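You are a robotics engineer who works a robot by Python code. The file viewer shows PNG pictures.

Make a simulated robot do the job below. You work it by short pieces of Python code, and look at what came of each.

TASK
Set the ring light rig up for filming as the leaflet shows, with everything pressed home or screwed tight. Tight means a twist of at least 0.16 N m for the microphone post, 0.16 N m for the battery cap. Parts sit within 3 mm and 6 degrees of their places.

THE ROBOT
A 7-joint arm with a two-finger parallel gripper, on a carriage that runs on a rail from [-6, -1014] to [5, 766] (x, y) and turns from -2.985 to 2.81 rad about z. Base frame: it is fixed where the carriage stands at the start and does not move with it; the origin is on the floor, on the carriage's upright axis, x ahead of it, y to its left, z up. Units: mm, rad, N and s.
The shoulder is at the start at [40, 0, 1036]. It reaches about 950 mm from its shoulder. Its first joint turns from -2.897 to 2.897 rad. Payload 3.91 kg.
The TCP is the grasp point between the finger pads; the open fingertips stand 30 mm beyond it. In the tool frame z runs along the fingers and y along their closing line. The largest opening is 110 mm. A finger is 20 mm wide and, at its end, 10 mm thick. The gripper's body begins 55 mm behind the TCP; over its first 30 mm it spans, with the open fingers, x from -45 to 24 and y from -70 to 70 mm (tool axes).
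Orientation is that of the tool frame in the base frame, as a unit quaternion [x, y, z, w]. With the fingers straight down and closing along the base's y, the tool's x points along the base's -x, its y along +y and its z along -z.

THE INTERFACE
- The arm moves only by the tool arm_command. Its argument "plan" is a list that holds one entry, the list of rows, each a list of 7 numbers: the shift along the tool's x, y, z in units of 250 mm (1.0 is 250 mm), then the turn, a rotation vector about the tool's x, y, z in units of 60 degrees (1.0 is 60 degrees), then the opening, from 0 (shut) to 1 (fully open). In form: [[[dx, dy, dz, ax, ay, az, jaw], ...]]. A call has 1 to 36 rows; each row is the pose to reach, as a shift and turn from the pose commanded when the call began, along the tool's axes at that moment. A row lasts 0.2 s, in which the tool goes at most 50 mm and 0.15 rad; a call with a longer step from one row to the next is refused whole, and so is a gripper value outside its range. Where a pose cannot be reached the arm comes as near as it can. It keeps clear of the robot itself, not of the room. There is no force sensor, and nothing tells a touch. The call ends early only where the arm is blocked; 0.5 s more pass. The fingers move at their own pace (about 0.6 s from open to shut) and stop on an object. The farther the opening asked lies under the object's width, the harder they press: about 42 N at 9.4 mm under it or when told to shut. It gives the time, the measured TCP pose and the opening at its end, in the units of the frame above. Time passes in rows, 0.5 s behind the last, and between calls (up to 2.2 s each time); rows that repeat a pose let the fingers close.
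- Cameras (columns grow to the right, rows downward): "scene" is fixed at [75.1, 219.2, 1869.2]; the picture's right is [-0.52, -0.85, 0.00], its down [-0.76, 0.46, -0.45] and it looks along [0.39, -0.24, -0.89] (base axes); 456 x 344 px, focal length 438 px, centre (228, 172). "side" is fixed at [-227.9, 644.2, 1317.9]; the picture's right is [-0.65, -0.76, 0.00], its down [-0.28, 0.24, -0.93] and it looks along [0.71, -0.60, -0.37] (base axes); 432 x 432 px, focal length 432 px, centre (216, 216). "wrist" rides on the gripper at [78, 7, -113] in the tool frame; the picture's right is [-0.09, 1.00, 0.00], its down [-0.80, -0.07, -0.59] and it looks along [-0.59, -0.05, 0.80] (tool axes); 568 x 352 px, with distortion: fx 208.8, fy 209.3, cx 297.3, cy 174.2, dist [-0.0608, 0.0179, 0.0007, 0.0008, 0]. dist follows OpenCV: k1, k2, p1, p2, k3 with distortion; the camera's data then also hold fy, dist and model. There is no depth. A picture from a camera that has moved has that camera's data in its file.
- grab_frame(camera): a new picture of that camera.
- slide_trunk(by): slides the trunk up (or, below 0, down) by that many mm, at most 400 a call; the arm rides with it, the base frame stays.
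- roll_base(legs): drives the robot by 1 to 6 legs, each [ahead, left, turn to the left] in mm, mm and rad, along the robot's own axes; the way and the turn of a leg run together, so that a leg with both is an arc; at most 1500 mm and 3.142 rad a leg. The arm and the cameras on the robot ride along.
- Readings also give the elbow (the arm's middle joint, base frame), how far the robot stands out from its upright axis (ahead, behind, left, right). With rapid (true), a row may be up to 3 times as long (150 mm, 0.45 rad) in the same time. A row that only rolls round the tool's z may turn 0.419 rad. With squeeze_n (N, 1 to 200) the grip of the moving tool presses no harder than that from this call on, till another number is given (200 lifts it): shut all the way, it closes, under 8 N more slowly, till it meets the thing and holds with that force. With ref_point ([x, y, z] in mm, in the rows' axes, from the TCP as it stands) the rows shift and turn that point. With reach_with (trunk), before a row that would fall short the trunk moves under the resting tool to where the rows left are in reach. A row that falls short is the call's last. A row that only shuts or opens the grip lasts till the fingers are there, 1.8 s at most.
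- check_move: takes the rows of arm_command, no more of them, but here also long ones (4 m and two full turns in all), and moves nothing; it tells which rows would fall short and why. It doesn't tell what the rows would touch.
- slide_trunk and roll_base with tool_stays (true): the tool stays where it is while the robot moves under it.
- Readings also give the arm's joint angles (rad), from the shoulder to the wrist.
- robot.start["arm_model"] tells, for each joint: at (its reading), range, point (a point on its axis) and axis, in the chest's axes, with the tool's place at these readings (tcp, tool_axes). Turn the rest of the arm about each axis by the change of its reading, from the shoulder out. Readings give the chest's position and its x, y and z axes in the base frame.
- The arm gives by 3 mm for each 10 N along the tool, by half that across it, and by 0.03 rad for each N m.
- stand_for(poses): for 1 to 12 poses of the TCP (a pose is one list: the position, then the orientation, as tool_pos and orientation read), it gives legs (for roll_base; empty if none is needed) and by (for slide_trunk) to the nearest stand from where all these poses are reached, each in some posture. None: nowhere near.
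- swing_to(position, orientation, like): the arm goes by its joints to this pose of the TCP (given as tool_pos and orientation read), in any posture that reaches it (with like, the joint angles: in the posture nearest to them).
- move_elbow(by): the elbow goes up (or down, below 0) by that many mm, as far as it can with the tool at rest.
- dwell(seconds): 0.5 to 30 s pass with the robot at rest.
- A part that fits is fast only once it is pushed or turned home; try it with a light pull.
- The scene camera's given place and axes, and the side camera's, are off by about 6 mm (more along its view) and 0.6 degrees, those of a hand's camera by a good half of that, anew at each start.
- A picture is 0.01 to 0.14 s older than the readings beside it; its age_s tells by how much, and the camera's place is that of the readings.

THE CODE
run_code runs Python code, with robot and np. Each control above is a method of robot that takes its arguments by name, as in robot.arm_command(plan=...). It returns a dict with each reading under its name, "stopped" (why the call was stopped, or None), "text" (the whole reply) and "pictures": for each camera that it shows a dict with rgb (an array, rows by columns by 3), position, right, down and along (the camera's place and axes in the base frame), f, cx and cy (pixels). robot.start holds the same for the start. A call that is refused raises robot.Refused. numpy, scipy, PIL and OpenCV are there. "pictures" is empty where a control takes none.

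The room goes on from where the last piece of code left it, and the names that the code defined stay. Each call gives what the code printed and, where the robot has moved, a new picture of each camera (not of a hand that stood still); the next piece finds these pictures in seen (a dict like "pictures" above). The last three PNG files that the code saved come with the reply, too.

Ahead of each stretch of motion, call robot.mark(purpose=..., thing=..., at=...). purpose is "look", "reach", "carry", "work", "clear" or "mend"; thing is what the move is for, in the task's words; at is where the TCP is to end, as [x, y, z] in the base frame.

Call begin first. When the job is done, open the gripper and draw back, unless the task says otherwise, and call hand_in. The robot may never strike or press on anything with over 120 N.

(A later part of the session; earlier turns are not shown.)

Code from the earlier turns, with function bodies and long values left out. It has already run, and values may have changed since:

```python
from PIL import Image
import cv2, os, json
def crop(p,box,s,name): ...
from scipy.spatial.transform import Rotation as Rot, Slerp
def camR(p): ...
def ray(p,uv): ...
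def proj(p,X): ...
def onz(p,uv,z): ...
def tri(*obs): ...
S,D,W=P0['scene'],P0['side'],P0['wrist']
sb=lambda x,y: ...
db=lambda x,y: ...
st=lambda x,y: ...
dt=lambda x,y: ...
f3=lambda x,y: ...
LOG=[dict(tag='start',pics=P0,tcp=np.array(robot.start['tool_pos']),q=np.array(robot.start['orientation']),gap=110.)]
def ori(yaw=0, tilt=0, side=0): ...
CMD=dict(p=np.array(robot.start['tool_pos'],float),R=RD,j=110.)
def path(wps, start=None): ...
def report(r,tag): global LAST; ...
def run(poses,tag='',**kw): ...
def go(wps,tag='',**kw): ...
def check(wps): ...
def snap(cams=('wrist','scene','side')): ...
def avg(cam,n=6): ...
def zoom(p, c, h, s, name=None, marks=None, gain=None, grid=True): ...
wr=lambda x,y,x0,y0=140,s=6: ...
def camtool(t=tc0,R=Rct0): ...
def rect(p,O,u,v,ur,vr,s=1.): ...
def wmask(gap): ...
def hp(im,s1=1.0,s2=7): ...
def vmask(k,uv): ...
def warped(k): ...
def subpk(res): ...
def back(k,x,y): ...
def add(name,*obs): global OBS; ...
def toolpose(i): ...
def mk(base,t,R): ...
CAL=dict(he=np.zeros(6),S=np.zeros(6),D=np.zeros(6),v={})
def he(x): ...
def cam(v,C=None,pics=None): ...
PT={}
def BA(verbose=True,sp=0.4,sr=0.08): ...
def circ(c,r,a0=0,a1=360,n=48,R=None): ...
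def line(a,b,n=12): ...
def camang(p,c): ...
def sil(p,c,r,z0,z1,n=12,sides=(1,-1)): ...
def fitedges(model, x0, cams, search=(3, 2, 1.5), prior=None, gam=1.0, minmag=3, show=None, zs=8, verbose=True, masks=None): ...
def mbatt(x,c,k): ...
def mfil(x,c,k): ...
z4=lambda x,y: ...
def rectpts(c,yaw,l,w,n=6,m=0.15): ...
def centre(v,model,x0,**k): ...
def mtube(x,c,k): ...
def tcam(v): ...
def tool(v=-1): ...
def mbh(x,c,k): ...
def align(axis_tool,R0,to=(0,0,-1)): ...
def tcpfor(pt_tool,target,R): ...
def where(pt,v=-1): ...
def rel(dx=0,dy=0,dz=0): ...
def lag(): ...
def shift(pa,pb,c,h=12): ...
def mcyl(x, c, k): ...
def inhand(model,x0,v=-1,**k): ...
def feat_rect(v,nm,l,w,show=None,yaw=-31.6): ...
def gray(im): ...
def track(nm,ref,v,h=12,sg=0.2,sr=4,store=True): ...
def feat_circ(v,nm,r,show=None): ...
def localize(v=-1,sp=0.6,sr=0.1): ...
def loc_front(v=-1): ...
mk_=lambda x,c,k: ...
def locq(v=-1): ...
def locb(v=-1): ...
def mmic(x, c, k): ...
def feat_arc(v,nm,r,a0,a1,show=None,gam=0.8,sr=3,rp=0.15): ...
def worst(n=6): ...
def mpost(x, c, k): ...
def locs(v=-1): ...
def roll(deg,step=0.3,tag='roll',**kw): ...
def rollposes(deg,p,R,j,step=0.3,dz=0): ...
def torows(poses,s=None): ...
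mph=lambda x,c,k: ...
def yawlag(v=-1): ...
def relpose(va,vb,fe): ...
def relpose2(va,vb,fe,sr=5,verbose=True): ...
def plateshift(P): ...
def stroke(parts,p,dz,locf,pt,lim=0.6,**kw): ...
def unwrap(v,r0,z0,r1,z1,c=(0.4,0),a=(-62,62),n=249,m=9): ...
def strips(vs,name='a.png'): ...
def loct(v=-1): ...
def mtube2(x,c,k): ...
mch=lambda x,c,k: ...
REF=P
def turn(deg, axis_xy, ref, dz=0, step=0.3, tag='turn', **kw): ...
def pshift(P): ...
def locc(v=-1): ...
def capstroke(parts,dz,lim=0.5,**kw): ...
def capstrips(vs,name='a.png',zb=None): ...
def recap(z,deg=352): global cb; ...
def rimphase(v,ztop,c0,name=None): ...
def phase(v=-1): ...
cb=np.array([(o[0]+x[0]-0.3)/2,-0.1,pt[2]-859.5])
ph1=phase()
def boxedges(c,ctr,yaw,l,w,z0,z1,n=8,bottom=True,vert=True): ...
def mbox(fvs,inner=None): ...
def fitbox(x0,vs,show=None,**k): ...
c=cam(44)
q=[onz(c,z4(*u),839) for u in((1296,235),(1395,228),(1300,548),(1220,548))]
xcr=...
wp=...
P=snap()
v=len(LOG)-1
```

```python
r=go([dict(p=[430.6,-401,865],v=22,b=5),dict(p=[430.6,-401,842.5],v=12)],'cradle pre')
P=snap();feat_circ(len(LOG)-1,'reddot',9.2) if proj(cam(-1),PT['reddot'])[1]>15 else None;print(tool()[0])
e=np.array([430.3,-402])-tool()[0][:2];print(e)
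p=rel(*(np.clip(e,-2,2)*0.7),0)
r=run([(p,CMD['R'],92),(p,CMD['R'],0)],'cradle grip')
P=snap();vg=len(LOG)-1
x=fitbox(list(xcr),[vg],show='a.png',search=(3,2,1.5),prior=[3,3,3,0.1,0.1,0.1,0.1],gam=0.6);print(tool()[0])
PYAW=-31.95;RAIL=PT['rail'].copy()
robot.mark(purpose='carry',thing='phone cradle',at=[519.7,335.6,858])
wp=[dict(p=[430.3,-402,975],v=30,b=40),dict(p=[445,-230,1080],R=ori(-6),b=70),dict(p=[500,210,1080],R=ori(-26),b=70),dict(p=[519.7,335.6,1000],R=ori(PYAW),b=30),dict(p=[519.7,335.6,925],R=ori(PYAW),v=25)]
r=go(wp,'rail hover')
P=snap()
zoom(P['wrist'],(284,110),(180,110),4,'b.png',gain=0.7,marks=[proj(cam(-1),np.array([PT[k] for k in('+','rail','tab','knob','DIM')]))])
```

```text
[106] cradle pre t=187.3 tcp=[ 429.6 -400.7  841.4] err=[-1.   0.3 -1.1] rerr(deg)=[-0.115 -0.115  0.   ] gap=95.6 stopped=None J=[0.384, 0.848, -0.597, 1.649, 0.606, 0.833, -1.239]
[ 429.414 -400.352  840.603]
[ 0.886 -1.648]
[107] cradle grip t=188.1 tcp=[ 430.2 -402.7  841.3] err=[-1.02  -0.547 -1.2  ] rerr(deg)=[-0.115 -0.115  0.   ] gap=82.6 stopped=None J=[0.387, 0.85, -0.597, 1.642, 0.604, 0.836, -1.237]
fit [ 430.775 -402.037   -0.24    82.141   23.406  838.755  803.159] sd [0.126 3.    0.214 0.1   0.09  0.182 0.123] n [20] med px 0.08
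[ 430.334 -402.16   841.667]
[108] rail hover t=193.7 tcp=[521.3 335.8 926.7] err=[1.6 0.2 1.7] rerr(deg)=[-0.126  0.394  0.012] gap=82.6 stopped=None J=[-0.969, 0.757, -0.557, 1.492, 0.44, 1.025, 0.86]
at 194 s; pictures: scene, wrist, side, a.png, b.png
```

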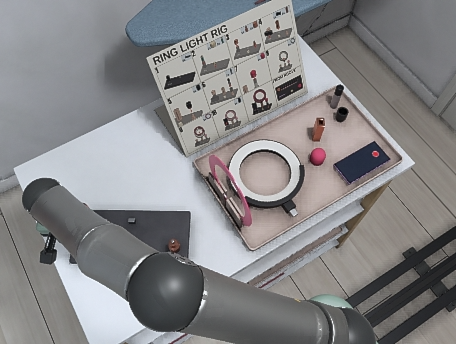

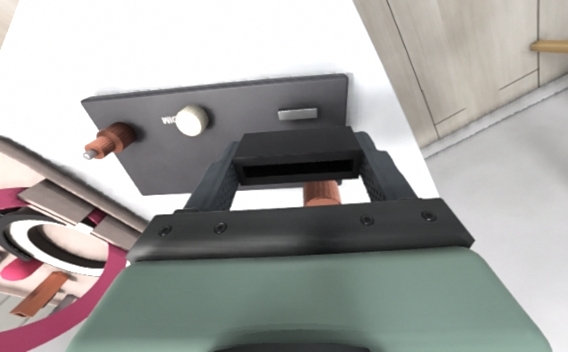

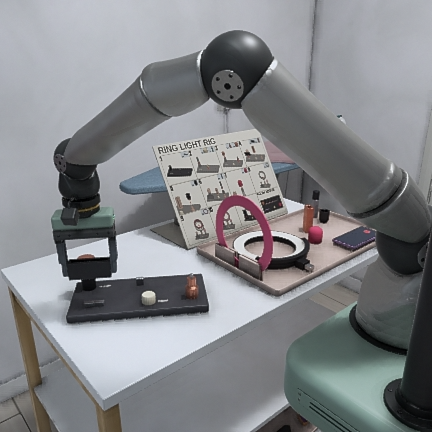

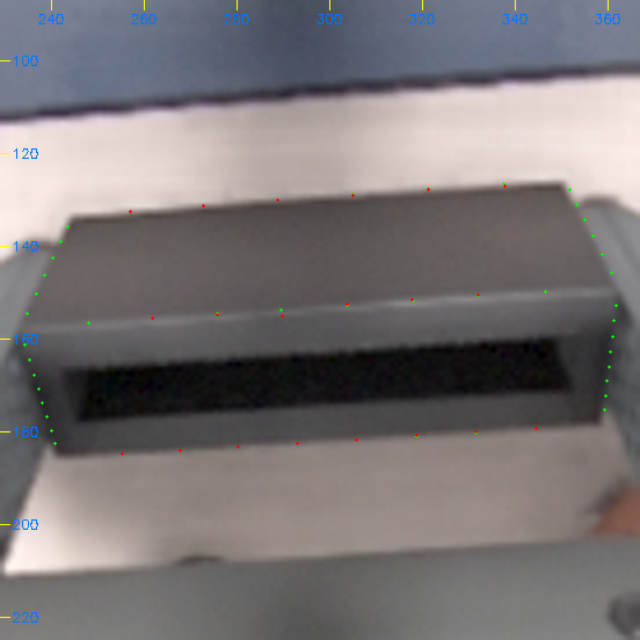

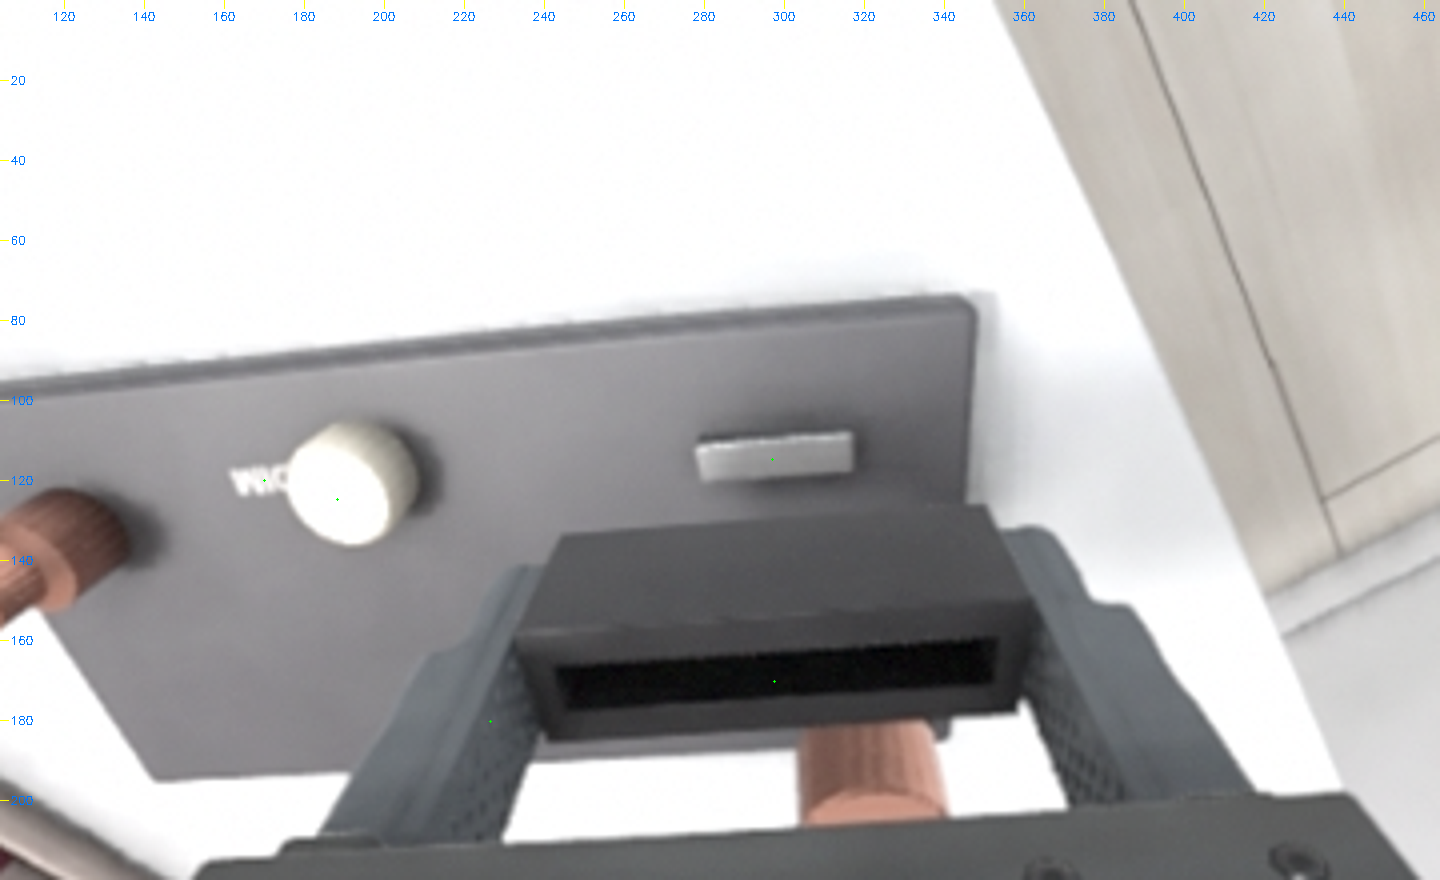

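```python
v=108
print(feat_rect(v,'rail',39.8,9.6,show='b.png'),feat_arc(v,'knob',13.1,60,300,gam=1.5));localize(v)
c=cam(v);xr=fitedges(lambda x,c,k:rectpts([x[0],x[1],829],x[2],x[3],x[4],n=10),[*RAIL[:2],-32,40,9.7],[c],prior=[2,2,2,1,1])
def mcr(x,c,k):
    R=Rot.from_euler('z',x[2],degrees=True);f=lambda a,b,z,dx=0:np.array([x[0]+dx,x[1],z])+R.apply([a,b,0]);zt=38.4-35.7
    return [line(f(11.7,-36,38.4),f(11.7,36,38.4),14),line(f(-11.7,-36,zt,x[3]),f(-11.7,0,zt,x[3]),10),line(f(x[4],-30,zt,x[3]),f(x[4],30,zt,x[3]),10),line(f(-x[4],-30,zt,x[3]),f(-x[4],30,zt,x[3]),10),line(f(4,x[5],zt,x[3]),f(-4,x[5],zt,x[3]),5),line(f(4,-x[5],zt,x[3]),f(-4,-x[5],zt,x[3]),5)]
xh=inhand(mcr,[-0.4,0,0,0,5,35.5],prior=[2,2,2,2,1,1],gam=0.6,show='a.png');print(tool()[0],tool()[1].as_euler('zyx',degrees=True))
def mplate(x,c,k): # x,y,yaw,l,w
    return rectpts([x[0],x[1],819.5],x[2],x[3],x[4],n=20,m=0.04)
pl=np.mean([[521.8,394.9],[483,78.9]],0)
print(pl)
```

```text
[519.703 336.437 -32.024  39.696  10.118] [457.659 243.186  13.242]
loc 108 [ 0.128 -0.687 -0.047 -0.032  0.001  0.05 ] res [-0.6 -0.3  0.4  0.6]
fit [519.821 335.71  -31.933  39.681  10.092] sd [0.086 0.082 0.535 0.159 0.173] n [40] med px 0.1
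fit [-0.392 -0.24   0.496 -0.165  4.426 36.37 ] sd [0.089 0.093 0.142 0.105 0.065 0.093] n [52] med px 0.11
[521.763 335.107 926.243] [-148.197   -0.378  179.85 ]
[502.4 236.9]
at 194 s; pictures: b.png, a.png
```

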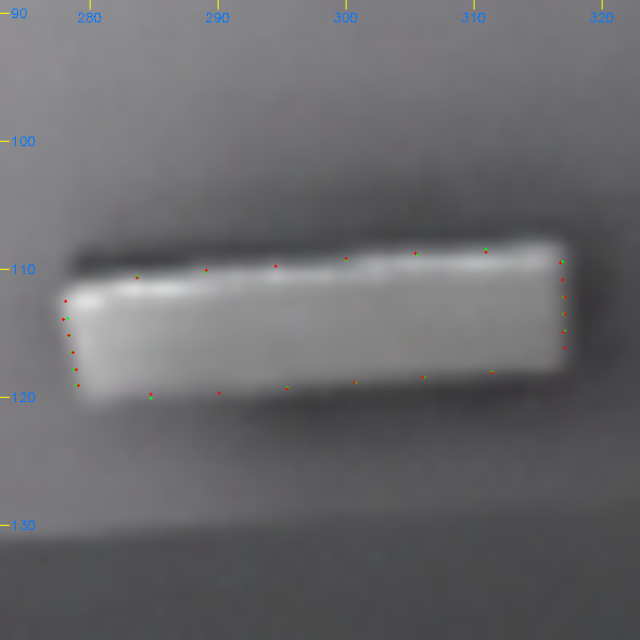

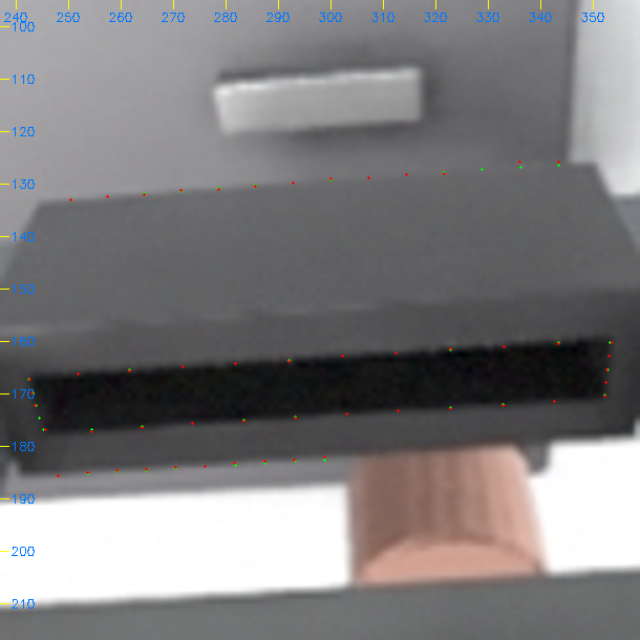

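```python
crb=np.array([-0.4,-0.15,38.4]);RAIL=np.array([519.75,335.65,829.]);Rc=ori(PYAW+0.3)
p=tcpfor(crb,RAIL+[0,0,3],Rc)-0.4*(tool()[0]-CMD['p'])
r=go([dict(p=p+[0,0,15],R=Rc,v=20,b=3),dict(p=p,v=6)],'rail tip')
P=snap()
FE3=[((343,78),10,815),((186,124),20,836),((92,154),10,873),((86,100),10,815),((167,120),7,819.5),((118,133),14,830)]
relpose2(108,-1,FE3);print(where(crb),tool()[1].as_euler('zyx',degrees=True))
zoom(P['wrist'],(224,120),(180,90),4,'a.png',gain=0.7)
```

```text
[109] rail tip t=195.1 tcp=[518.6 335.9 868.8] err=[-0.063 -0.285 -1.103] rerr(deg)=[-0.127  0.393 -0.288] gap=82.6 stopped=None J=[-0.948, 0.831, -0.511, 1.524, 0.475, 0.916, 0.838]
109 n 4 corr [ 1.102  0.221  1.459  0.259 -0.358 -0.061] res [ 0.1  0.   0.  -0.   0.   0.1 -0.4 -0.1] | yawlag -0.31 tcp [520.058 335.933 869.797]
[520.297 335.683 831.396] [-148.041   -0.03  -179.866]
at 195 s; pictures: scene, wrist, side, a.png
```

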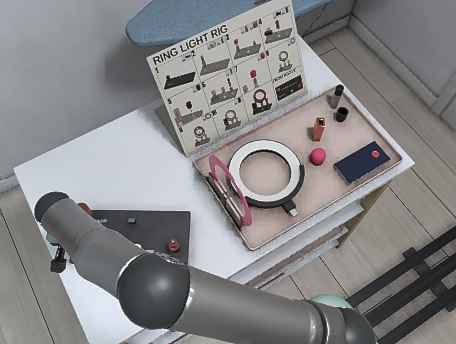

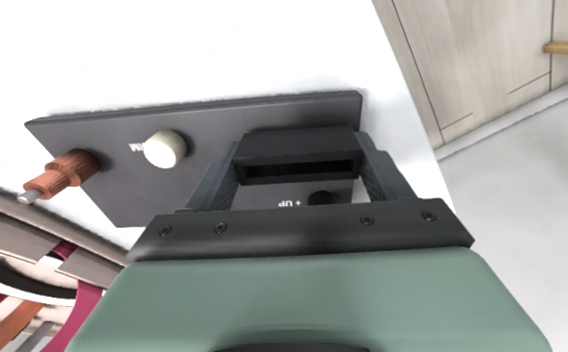

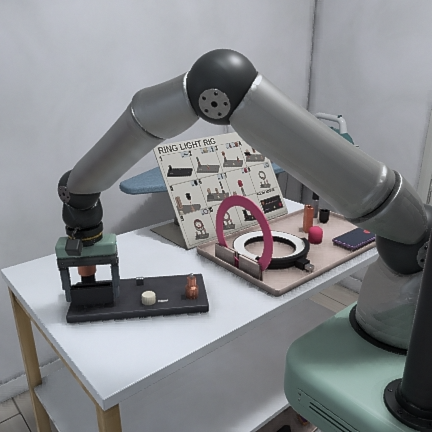

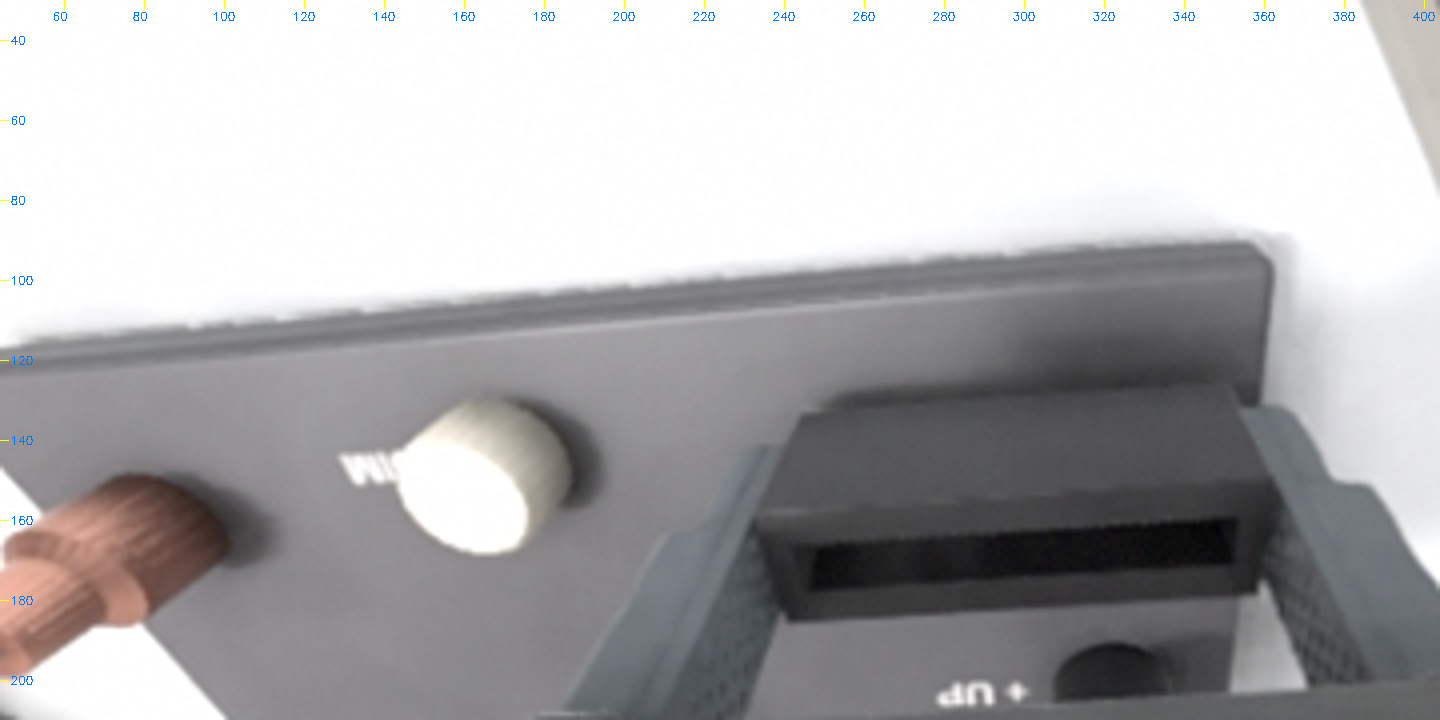

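```python
def plate_edges(x,c):
    cs,fv=boxedges(c,x[:2],x[2],x[3],x[4],800,819.5);o=[]
    for i in range(4):
        if not fv[i]:
            a,b=cs[i],cs[(i+1)%4];o.append(line(a+(b-a)*.04+[0,0,x[5]],a+(b-a)*.96+[0,0,x[5]],30))
    return o
def mplate_for(vs,x0):
    fvs=[boxedges(cam(v),x0[:2],x0[2],x0[3],x0[4],800,819.5)[1] for v in vs]
    def m(x,c,k):
        cs,_=boxedges(c,x[:2],x[2],x[3],x[4],800,819.5)
        return [line(cs[i]+(cs[(i+1)%4]-cs[i])*.04+[0,0,x[5]],cs[i]+(cs[(i+1)%4]-cs[i])*.96+[0,0,x[5]],30) for i in range(4) if not fvs[k][i]]
    return m
vs=[6,7,18,19,47,79,108];x0=[502.4,236.9,-32,287,139,819]
def wm2(v):
    m=wmask(LOG[v]['gap']).copy();g=LOG[v]['gap']
    cv2.rectangle(m,(int(297-g*0.8-4),112),(int(297+g*0.8+4),210),0,-1);return m
XPL=fitedges(mplate_for(vs,x0),x0,[cam(v) for v in vs],masks=[wm2(v) for v in vs],search=(4,3,2,1.5),minmag=12,gam=0.7,prior=[3,3,1,5,5,1])
POST=np.array([416.85,159.05,819.5])
def locedges(v=-1,extra=None,show=None,mask=None,use=('plate','knob','post'),sr=(2.5,1.5,1.2)):
    if v<0:v+=len(LOG)
    CAL['v'].pop(v,None);c=cam(v);p0=tool(v)[0];L=[]
    if 'plate' in use: L+=plate_edges(XPL,c)
    if 'knob' in use: a=camang(c,PT['knob']);L+=[circ(PT['knob'],13.15,a+100,a+260,24)]
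    if 'post' in use: a=camang(c,POST);L+=[circ(POST,13.3,a-70,a+70,16)]
    if 'tube' in use: a=camang(c,PT['tubebase']);L+=[circ(PT['tubebase'],15.24,a-70,a+70,16)]
    if 'tab' in use: L+=rectpts(PT['tab'],XPL[2],15.7,9.7)
    if 'rail' in use: L+=rectpts(PT['rail'],XPL[2],39.8,9.8)
    if extra: L+=extra(c)
    def m(x,c,k):
        Ri=Rot.from_rotvec(x[3:],degrees=True).inv();return [Ri.apply(l-p0-x[:3])+p0 for l in L]
    x=fitedges(m,np.zeros(6),[c],masks=[wm2(v) if mask is None else mask],prior=[.35,.35,.35,.05,.05,.06],search=sr,minmag=8,gam=0.8,show=show)
    CAL['v'][v]=x;return x
o108=CAL['v'][108].copy();print(o108)
locedges(108,use=('plate','knob','post','rail'));print(where(crb,108))
locedges(109,show='a.png');print(where(crb,109),tool()[1].as_euler('zyx',degrees=True))
```

```text
fit [502.527 237.44  -32.481 289.03  138.438 817.201] sd [0.046 0.04  0.028 0.106 0.134 0.101] n [63, 56, 44, 43, 51, 12, 35] med px 0.1
[ 0.128 -0.687 -0.047 -0.032  0.001  0.05 ]
fit [ 0.07  -0.89  -0.128  0.016 -0.046 -0.023] sd [0.183 0.14  0.183 0.042 0.08  0.045] n [83] med px 0.1
[521.744 334.497 887.762]
fit [ 0.782 -0.11   1.043  0.248 -0.119  0.011] sd [0.186 0.174 0.228 0.054 0.109 0.055] n [65] med px 0.11
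[519.818 335.345 830.979] [-148.113   -0.269 -179.878]
at 195 s; pictures: a.png
```

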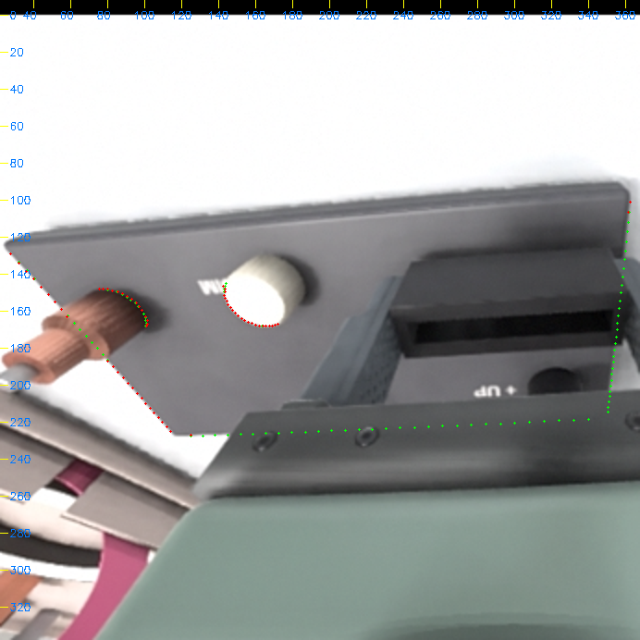

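```python
def press_and_try(part,pt,locf,thing,z_free,depth=10.5,pull=2.1,v=4):
    # press from the present commanded xy down to z_free-depth (TCP), then a light pull
    robot.mark(purpose='work',thing=thing,at=[float(CMD['p'][0]),float(CMD['p'][1]),float(z_free)])
    go([dict(p=[*CMD['p'][:2],z_free-depth],v=v,hold=1)],part+' press')
    Pa=snap();locf();zc=tool()[0][2];print('   pressed',where(pt),'lag',round(zc-CMD['p'][2],1))
    return Pa,zc
def trypull(part,pt,locf,Pa,zc,spots,pull=2.1):
    go([dict(p=[*CMD['p'][:2],zc+pull],v=6)],part+' pull')
    P=snap();locf();print('   pulled',where(pt),'rise',round(tool()[0][2]-zc,2),[shift(Pa['wrist'],P['wrist'],c,h)[:2] for c,h in spots]);return P
r=go([dict(p=rel(0,0.3,-0.6),R=ori(PYAW+0.1),v=3),dict(p=rel(0,0.3,-6.5),v=2.2)],'rail on')
P=snap();locedges();print(where(crb),lag())
if lag()[2]<1.5:
    Pa,zc=press_and_try('cradle',crb,locedges,'phone cradle',819.6+38.4)
```

```text
[110] rail on t=196.2 tcp=[518.8 337.3 865.2] err=[0.137 0.815 1.797] rerr(deg)=[-0.063 -0.22  -0.198] gap=82.6 stopped=None J=[-0.951, 0.834, -0.51, 1.531, 0.476, 0.901, 0.841]
fit [ 0.061 -0.834  0.88   0.187 -0.036 -0.007] sd [0.144 0.181 0.202 0.051 0.068 0.05 ] n [64] med px 0.1
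[519.894 335.928 827.608] [0.137 0.815 1.797]
at 196 s; pictures: scene, wrist, side
```

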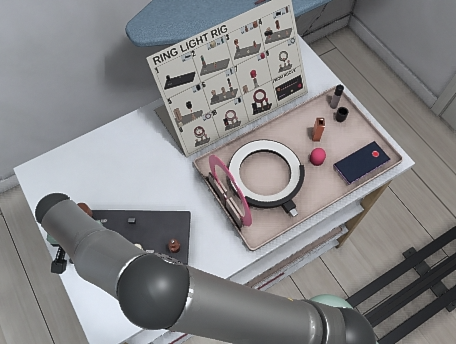

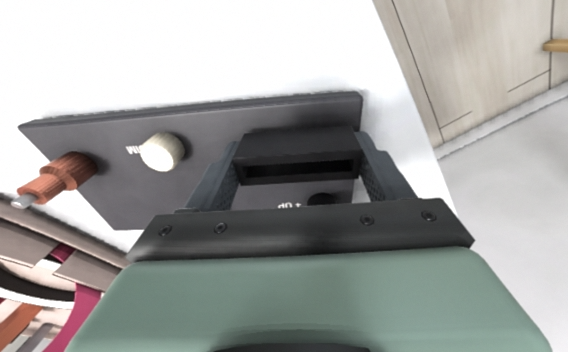

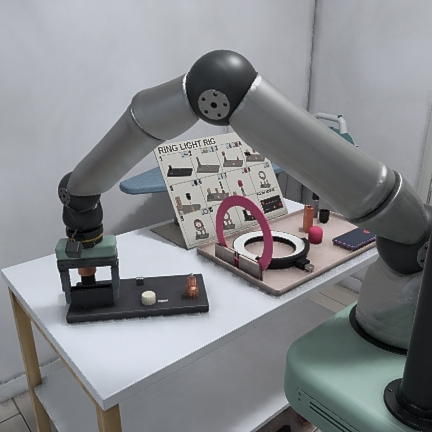

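```python
vs=[6,7,8,10,18,19,37,84,108]
for v in vs: print(v,feat_rect(v,'rail',39.8,9.8,yaw=-32.48))
xr=fitedges(lambda x,c,k:rectpts(x[:3],-32.48,x[3],x[4],n=10),[519.75,335.65,829,39.8,9.8],[cam(v) for v in vs],search=(2,1.5),prior=[2,2,3,1,1])
print(inhand(mcr,[-0.4,0,0,0,4.4,36.4],prior=[2,2,2,2,1,1],gam=0.6))
print(shift(LOG[109]['pics']['wrist'],P['wrist'],(298,170),(66,16)))
t=[zoom(LOG[v]['pics']['side'],(92,296),(34,22),9,gain=0.55) for v in(108,109,110)]+[zoom(D,(92,296),(34,22),9,gain=0.55)]
Image.fromarray(np.vstack([np.hstack(t[:2]),np.hstack(t[2:])])).save('a.png')
t=[zoom(LOG[v]['pics']['wrist'],proj(cam(v),PT['rail']),(28,22),11,gain=0.7) for v in(18,19,84,108)]
Image.fromarray(np.vstack([np.hstack(t[:2]),np.hstack(t[2:])])).save('b.png')
```

```text
6 [519.531 335.713 -32.265  39.475   9.587]
7 [519.632 335.612 -32.055  39.385   9.201]
8 [519.658 335.601 -32.259  39.302   9.259]
10 [519.648 335.604 -32.118  39.384   9.117]
18 [519.869 335.413 -32.155  40.687  10.056]
19 [519.668 335.653 -32.401  40.37   10.091]
37 [519.68  335.538 -31.992  39.492   9.086]
84 [519.752 335.768 -31.945  39.306   8.964]
108 [519.819 335.627 -32.244  39.632  10.119]
fit [519.646 335.629 829.183  39.442   9.26 ] sd [0.026 0.031 0.153 0.065 0.05 ] n [40, 40, 40, 40, 40, 40, 40, 40, 40] med px 0.11
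fit [-0.288 -0.219  0.487 -0.223  4.506 36.457] sd [0.113 0.088 0.138 0.129 0.067 0.088] n [47] med px 0.1
[-0.288 -0.219  0.487 -0.223  4.506 36.457]
[0.086 0.015 0.997]
at 196 s; pictures: a.png, b.png
```

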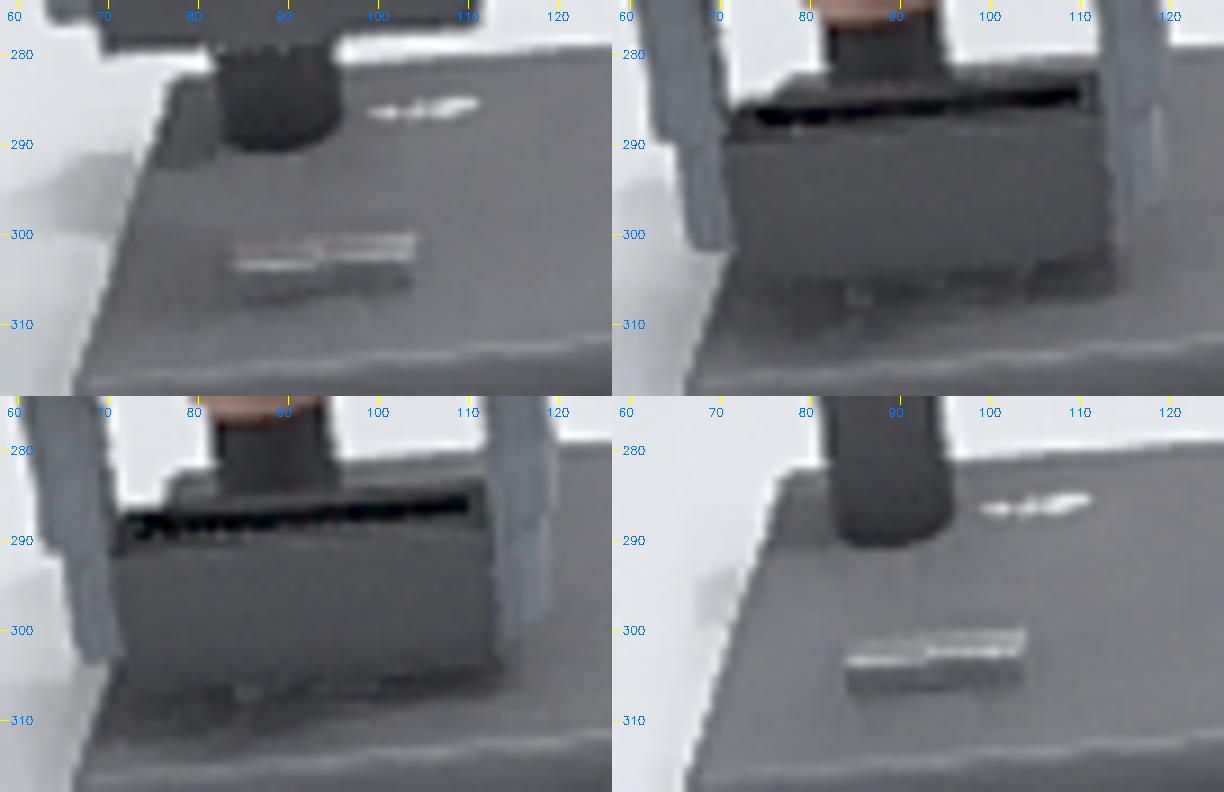

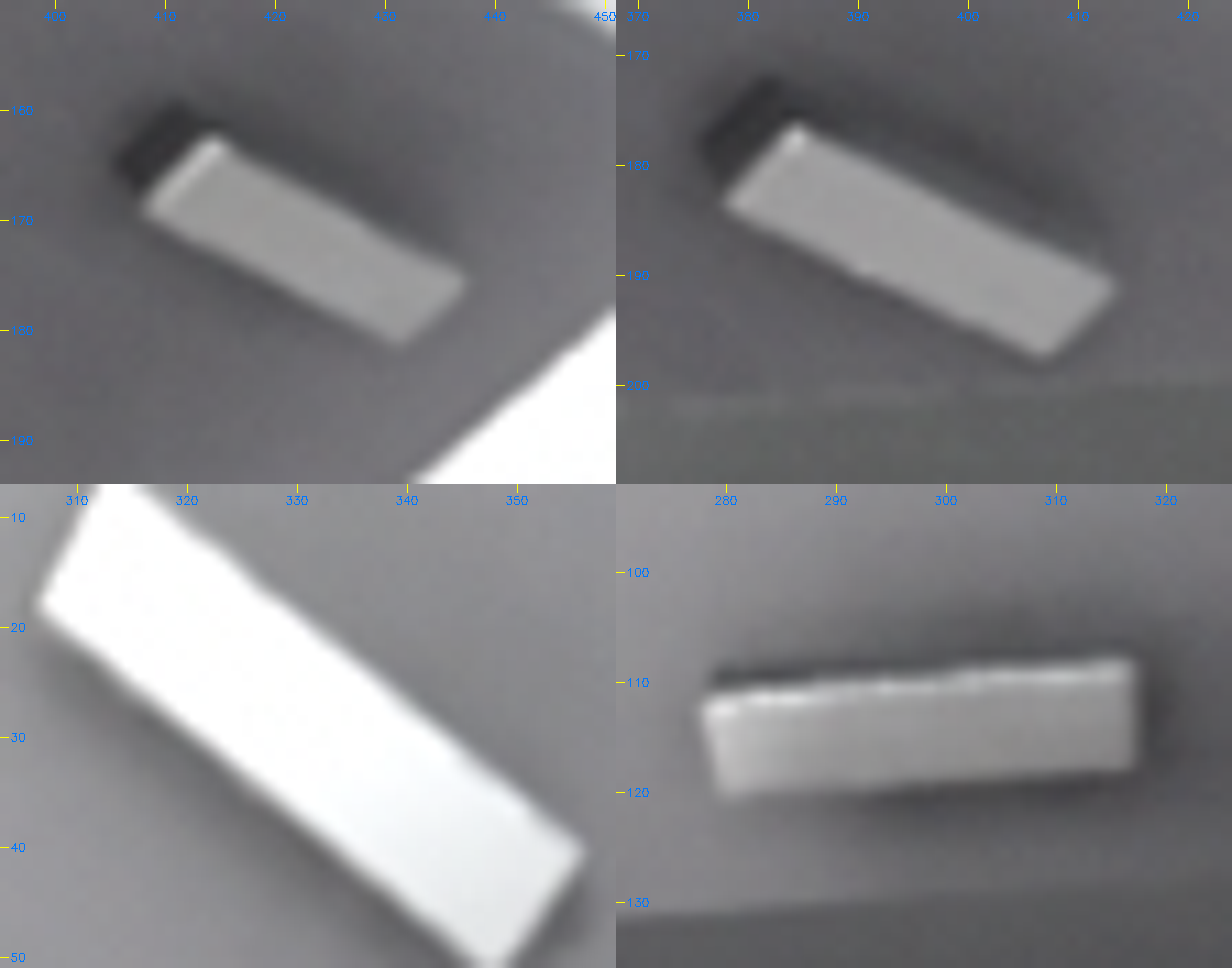

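```python
robot.mark(purpose='work',thing='phone cradle',at=[519,336,858])
r=go([dict(p=rel(0,-0.3,-4),v=2)],'rail on2')
P=snap();locedges();print(where(crb),lag())
```

```text
[111] rail on2 t=197.1 tcp=[519.2 335.4 858.4] err=[ 0.537 -0.785 -1.003] rerr(deg)=[0.    0.    0.054] gap=82.6 stopped=None J=[-0.944, 0.846, -0.503, 1.529, 0.482, 0.895, 0.834]
fit [ 0.139 -0.492  0.404  0.16  -0.048  0.005] sd [0.142 0.171 0.182 0.045 0.075 0.05 ] n [64] med px 0.1
[519.912 335.497 820.551] [ 0.537 -0.785 -1.003]
at 197 s; pictures: scene, wrist, side
```

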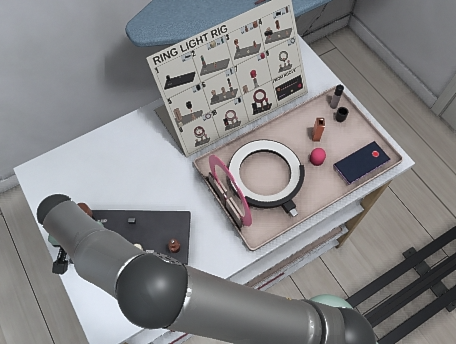

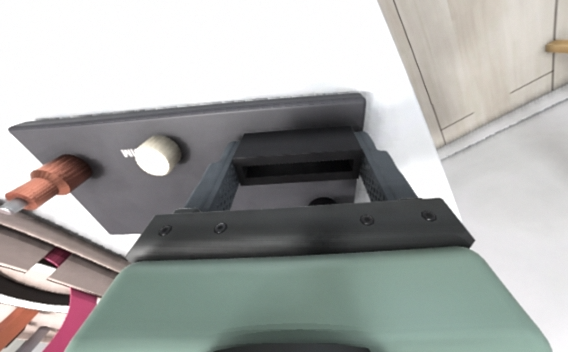

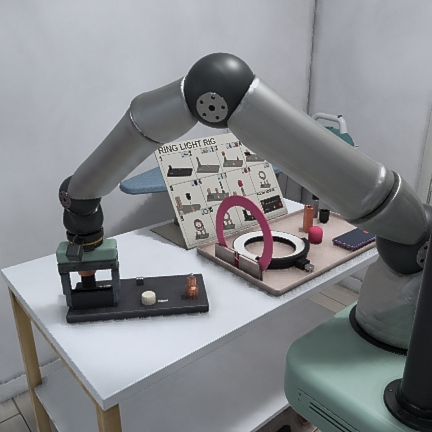

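```python
Pa,zc=press_and_try('cradle',crb,locedges,'phone cradle',819.8+38.4,depth=10.5)
P=trypull('cradle',crb,locedges,Pa,zc,[((156,156),22),((298,170),(66,16))])
```

```text
[112] cradle press t=198.0 tcp=[520.1 336.8 858. ] err=[ 1.437  0.615 10.3  ] rerr(deg)=[-0.142 -0.079  0.054] gap=82.6 stopped=None J=[-0.942, 0.852, -0.503, 1.525, 0.48, 0.892, 0.836]
fit [-0.447 -0.565  0.072  0.148 -0.036 -0.007] sd [0.169 0.167 0.166 0.043 0.062 0.052] n [63] med px 0.1
   pressed [520.234 335.203 819.415] lag 10.1
[113] cradle pull t=198.9 tcp=[520.1 336.9 858. ] err=[ 1.437  0.715 -1.914] rerr(deg)=[-0.22   0.063  0.054] gap=82.6 stopped=None J=[-0.944, 0.846, -0.503, 1.529, 0.476, 0.892, 0.838]
fit [-0.469 -0.685  0.241  0.213 -0.128 -0.017] sd [0.174 0.173 0.186 0.046 0.092 0.055] n [64] med px 0.11
   pulled [520.136 335.158 819.567] rise 0.15 [array([ 0.073, -0.035]), array([-0.016, -0.001])]
at 199 s; pictures: scene, wrist, side
```

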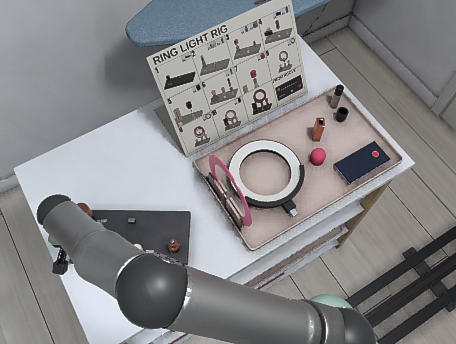

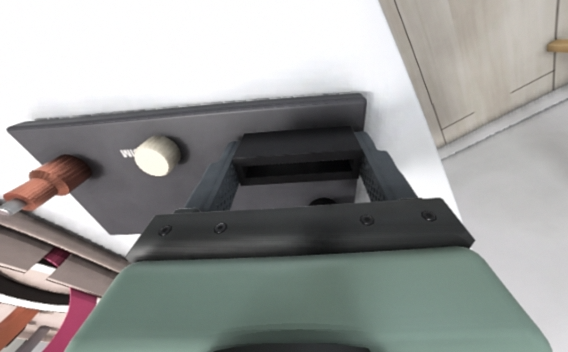

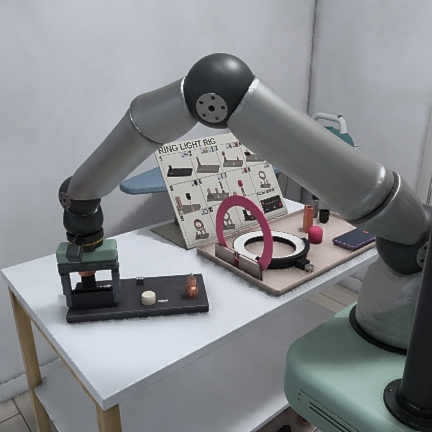

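```python
robot.mark(purpose='clear',thing='phone cradle',at=[519.5,335.6,930])
r=go([dict(p=rel(0.5,0,-1.5),j=98,hold=1),dict(p=[519.5,335.6,930],v=28)],'cradle release')
robot.mark(purpose='reach',thing='light pole',at=[497.9,-337.3,882])
wp=[dict(p=[517,270,1065],R=ori(-22),b=60),dict(p=[500,-250,1075],R=ori(42),j=44,b=80),dict(p=[497.9,-337.3,1000],R=ori(55),b=30),dict(p=[497.9,-337.3,945],R=ori(57.7),v=22)]
r=go(wp,'pole hover')
P=snap();v=len(LOG)-1
x=fitbox([497.9,-337.3,57.7,27.4,20.3,883.3,803.2],[v],show='a.png',search=(3,2,1.5),prior=[3,3,3,0.1,0.1,0.1,0.1]);print(tool()[0])
```

```text
[114] cradle release t=200.3 tcp=[520.3 336.4 928.4] err=[ 0.8  0.8 -1.6] rerr(deg)=[-0.22   0.063  0.054] gap=97.8 stopped=None J=[-0.963, 0.745, -0.539, 1.494, 0.417, 1.019, 0.878]
[115] pole hover t=204.8 tcp=[ 498.8 -336.4  943.9] err=[ 0.9  0.9 -1.1] rerr(deg)=[-0.045 -0.156 -0.058] gap=44.6 stopped=None J=[0.284, 0.675, -0.511, 1.559, 0.375, 1.004, -1.909]
fit [ 497.186 -336.787   56.89    27.685   20.248  883.326  803.184] sd [0.091 0.096 0.555 0.161 0.112 0.105 0.102] n [50] med px 0.11
[ 497.788 -336.261  944.087]
at 205 s; pictures: scene, wrist, side, a.png
```

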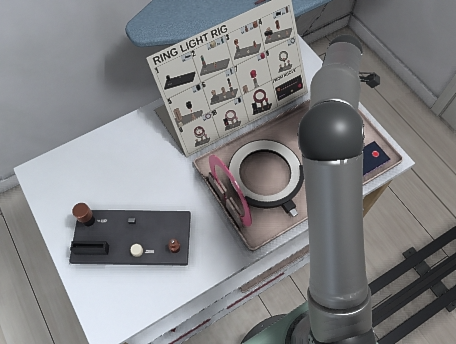

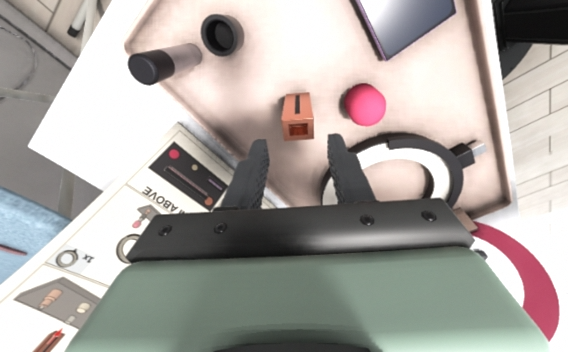

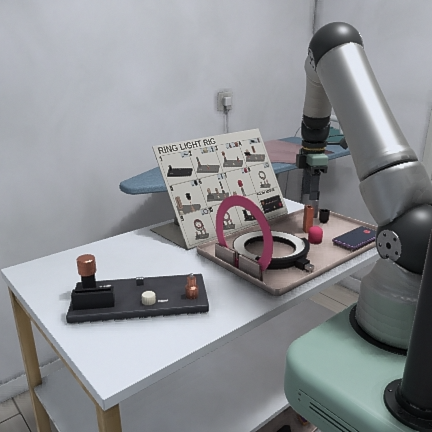

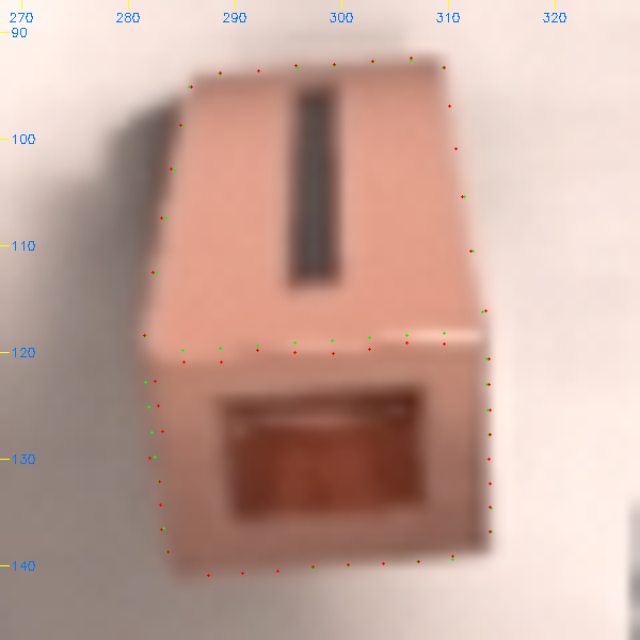

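```python
r=go([dict(p=rel(-0.5,-0.5,-40),R=ori(57.4),v=20,b=5),dict(p=rel(-0.5,-0.5,-62.5),v=12)],'pole pre')
P=snap();v=len(LOG)-1
x=fitbox([497.5,-337,57.4,27.4,20.3,883.3,803.2],[v],search=(3,2,1.5),prior=[3,3,3,0.1,0.1,0.1,0.1]);print(tool()[0])
def mpole(x,c,k): # in hand: top x,y, yaw, bottom x,y
    R=Rot.from_euler('z',x[2],degrees=True);t=lambda a,b:np.array([x[0],x[1],zb-80])+R.apply([a,b,0]);bt=lambda a,b:np.array([x[3],x[4],zb])+R.apply([a,b,0])
    o=[line(t(-10.15,-10),t(-10.15,10),10),line(bt(10.15,-11),bt(10.15,11),10),line(t(4.9,-6),t(4.9,6),8),line(t(-4.9,-6),t(-4.9,6),8),line(t(-3,7.9),t(3,7.9),5),line(t(-3,-7.9),t(3,-7.9),5)]
    for s in(1,-1): o.append(line(bt(10.15,13.7*s)*.97+t(10.15,13.7*s)*.03,bt(10.15,13.7*s)*.55+t(10.15,13.7*s)*.45,10))
    return o
zb=tool()[0][2]-803.2
xh=inhand(mpole,[0,0,0,0,0],prior=[3,3,2,3,3],show='a.png')
p=CMD['p']+CMD['R'].apply([0.5*xh[3],0.8*xh[4],0])
r=run([(p,CMD['R'],36),(p,CMD['R'],0)],'pole grip')
P=snap();zb=(zb+tool()[0][2]-803.2)/2;print(zb)
xh=inhand(mpole,[0,0,0,0,0],prior=[3,3,2,3,3],show='b.png')
```

```text
[116] pole pre t=205.9 tcp=[ 496.9 -338.1  879.5] err=[-0.5 -0.3 -3. ] rerr(deg)=[-0.045 -0.156  0.242] gap=44.6 stopped=None J=[0.321, 0.761, -0.459, 1.599, 0.412, 0.876, -1.941]
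fit [ 497.833 -337.893   56.912   27.706   20.28   883.315  803.195] sd [0.067 0.073 0.36  0.109 0.082 0.092 0.098] n [47] med px 0.09
[ 496.98  -338.657  879.679]
fit [-1.139 -0.201  1.029 -1.049 -0.192] sd [0.078 0.114 0.525 0.095 0.151] n [66] med px 0.2
[117] pole grip t=206.9 tcp=[ 498.  -336.5  880.8] err=[ 0.188  0.941 -1.7  ] rerr(deg)=[-0.045 -0.156  0.242] gap=27.7 stopped=None J=[0.319, 0.761, -0.459, 1.6, 0.41, 0.876, -1.939]
76.74092515176255
fit [-1.141 -0.107  0.724 -1.017 -0.501] sd [0.096 0.135 0.555 0.095 0.144] n [64] med px 0.19
at 207 s; pictures: scene, wrist, side, a.png, b.png
```

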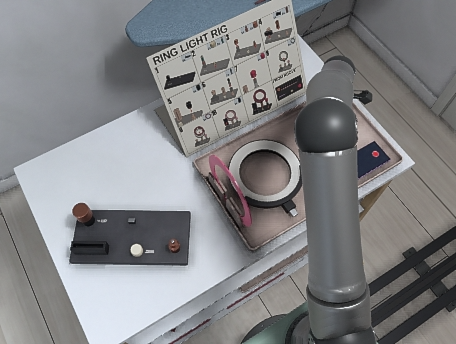

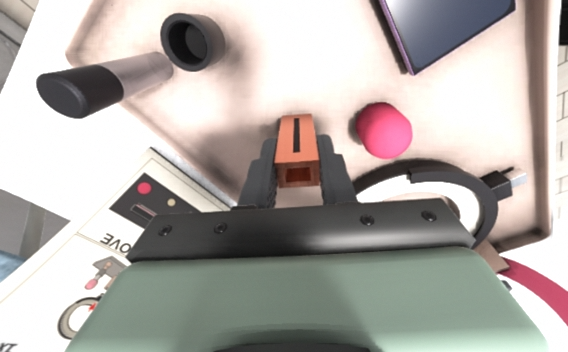

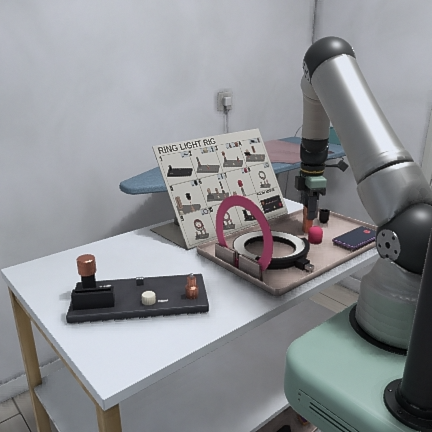

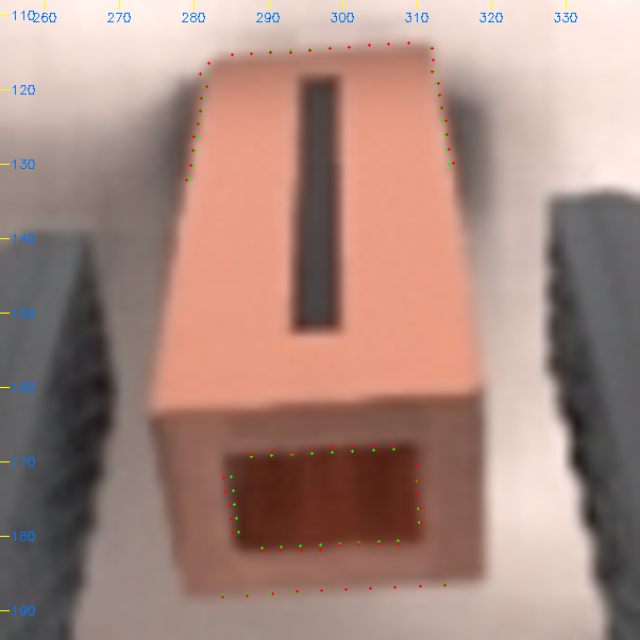

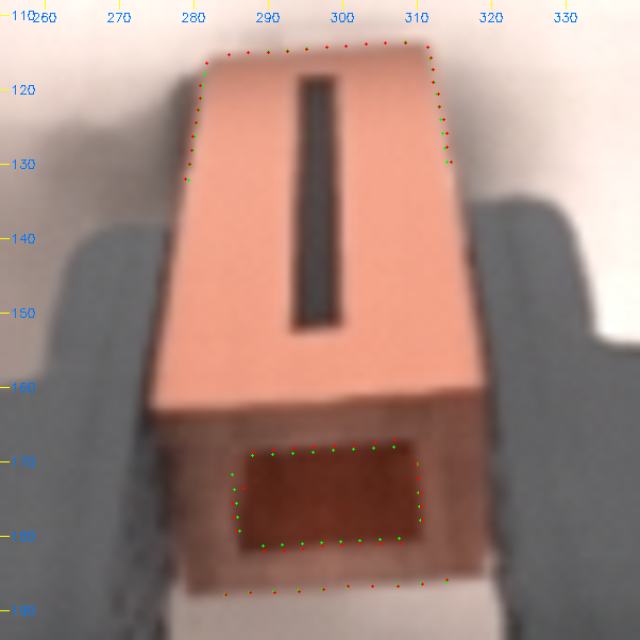

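```python
PY=-32.48;TAB=PT['tab'].copy();plb=np.array([-1.05,-0.3,76.7]);Rp=ori(PY+0.4)
p=tcpfor(plb,[*TAB[:2],898],Rp)
robot.mark(purpose='carry',thing='light pole',at=[float(p[0]),float(p[1]),896])
wp=[dict(p=[498,-337,1010],v=32,b=45),dict(p=[505,-200,1118],R=ori(35),b=65),dict(p=[525,130,1118],R=ori(-18),b=65),dict(p=[p[0],p[1],1040],R=Rp,b=30),dict(p=p,R=Rp,v=22)]
r=go(wp,'tab hover')
P=snap();v=len(LOG)-1
locedges(use=('plate','knob','post'),show='a.png')
xt=fitedges(lambda x,c,k:rectpts([x[0],x[1],TAB[2]],x[2],x[3],x[4],n=8),[*TAB[:2],PY,15.7,9.7],[cam(v)],prior=[2,2,1,1,1],show='b.png');print(TAB)
xh=inhand(mpole,[-1,0,0,-1,0],prior=[3,3,2,3,3],show='c.png');print(where(plb))
```

```text
[118] tab hover t=211.6 tcp=[532.9 217.7 973.5] err=[ 1.993 -1.867 -1.2  ] rerr(deg)=[ 0.032  0.11  -0.33 ] gap=27.7 stopped=None J=[-0.84, 0.586, -0.59, 1.644, 0.368, 1.028, 0.696]
fit [ 2.392  1.11   0.287 -0.24   0.631 -0.059] sd [0.473 0.437 0.158 0.128 0.16  0.06 ] n [106] med px 0.17
fit [532.429 219.186 -32.374  15.546   9.581] sd [0.103 0.107 0.835 0.215 0.198] n [32] med px 0.1
[531.637 218.755 837.138]
fit [-1.039  0.131  0.49  -1.137 -0.393] sd [0.078 0.126 0.533 0.096 0.143] n [66] med px 0.18
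[535.972 217.9   896.621]
at 212 s; pictures: scene, wrist, side, a.png, b.png, c.png
```

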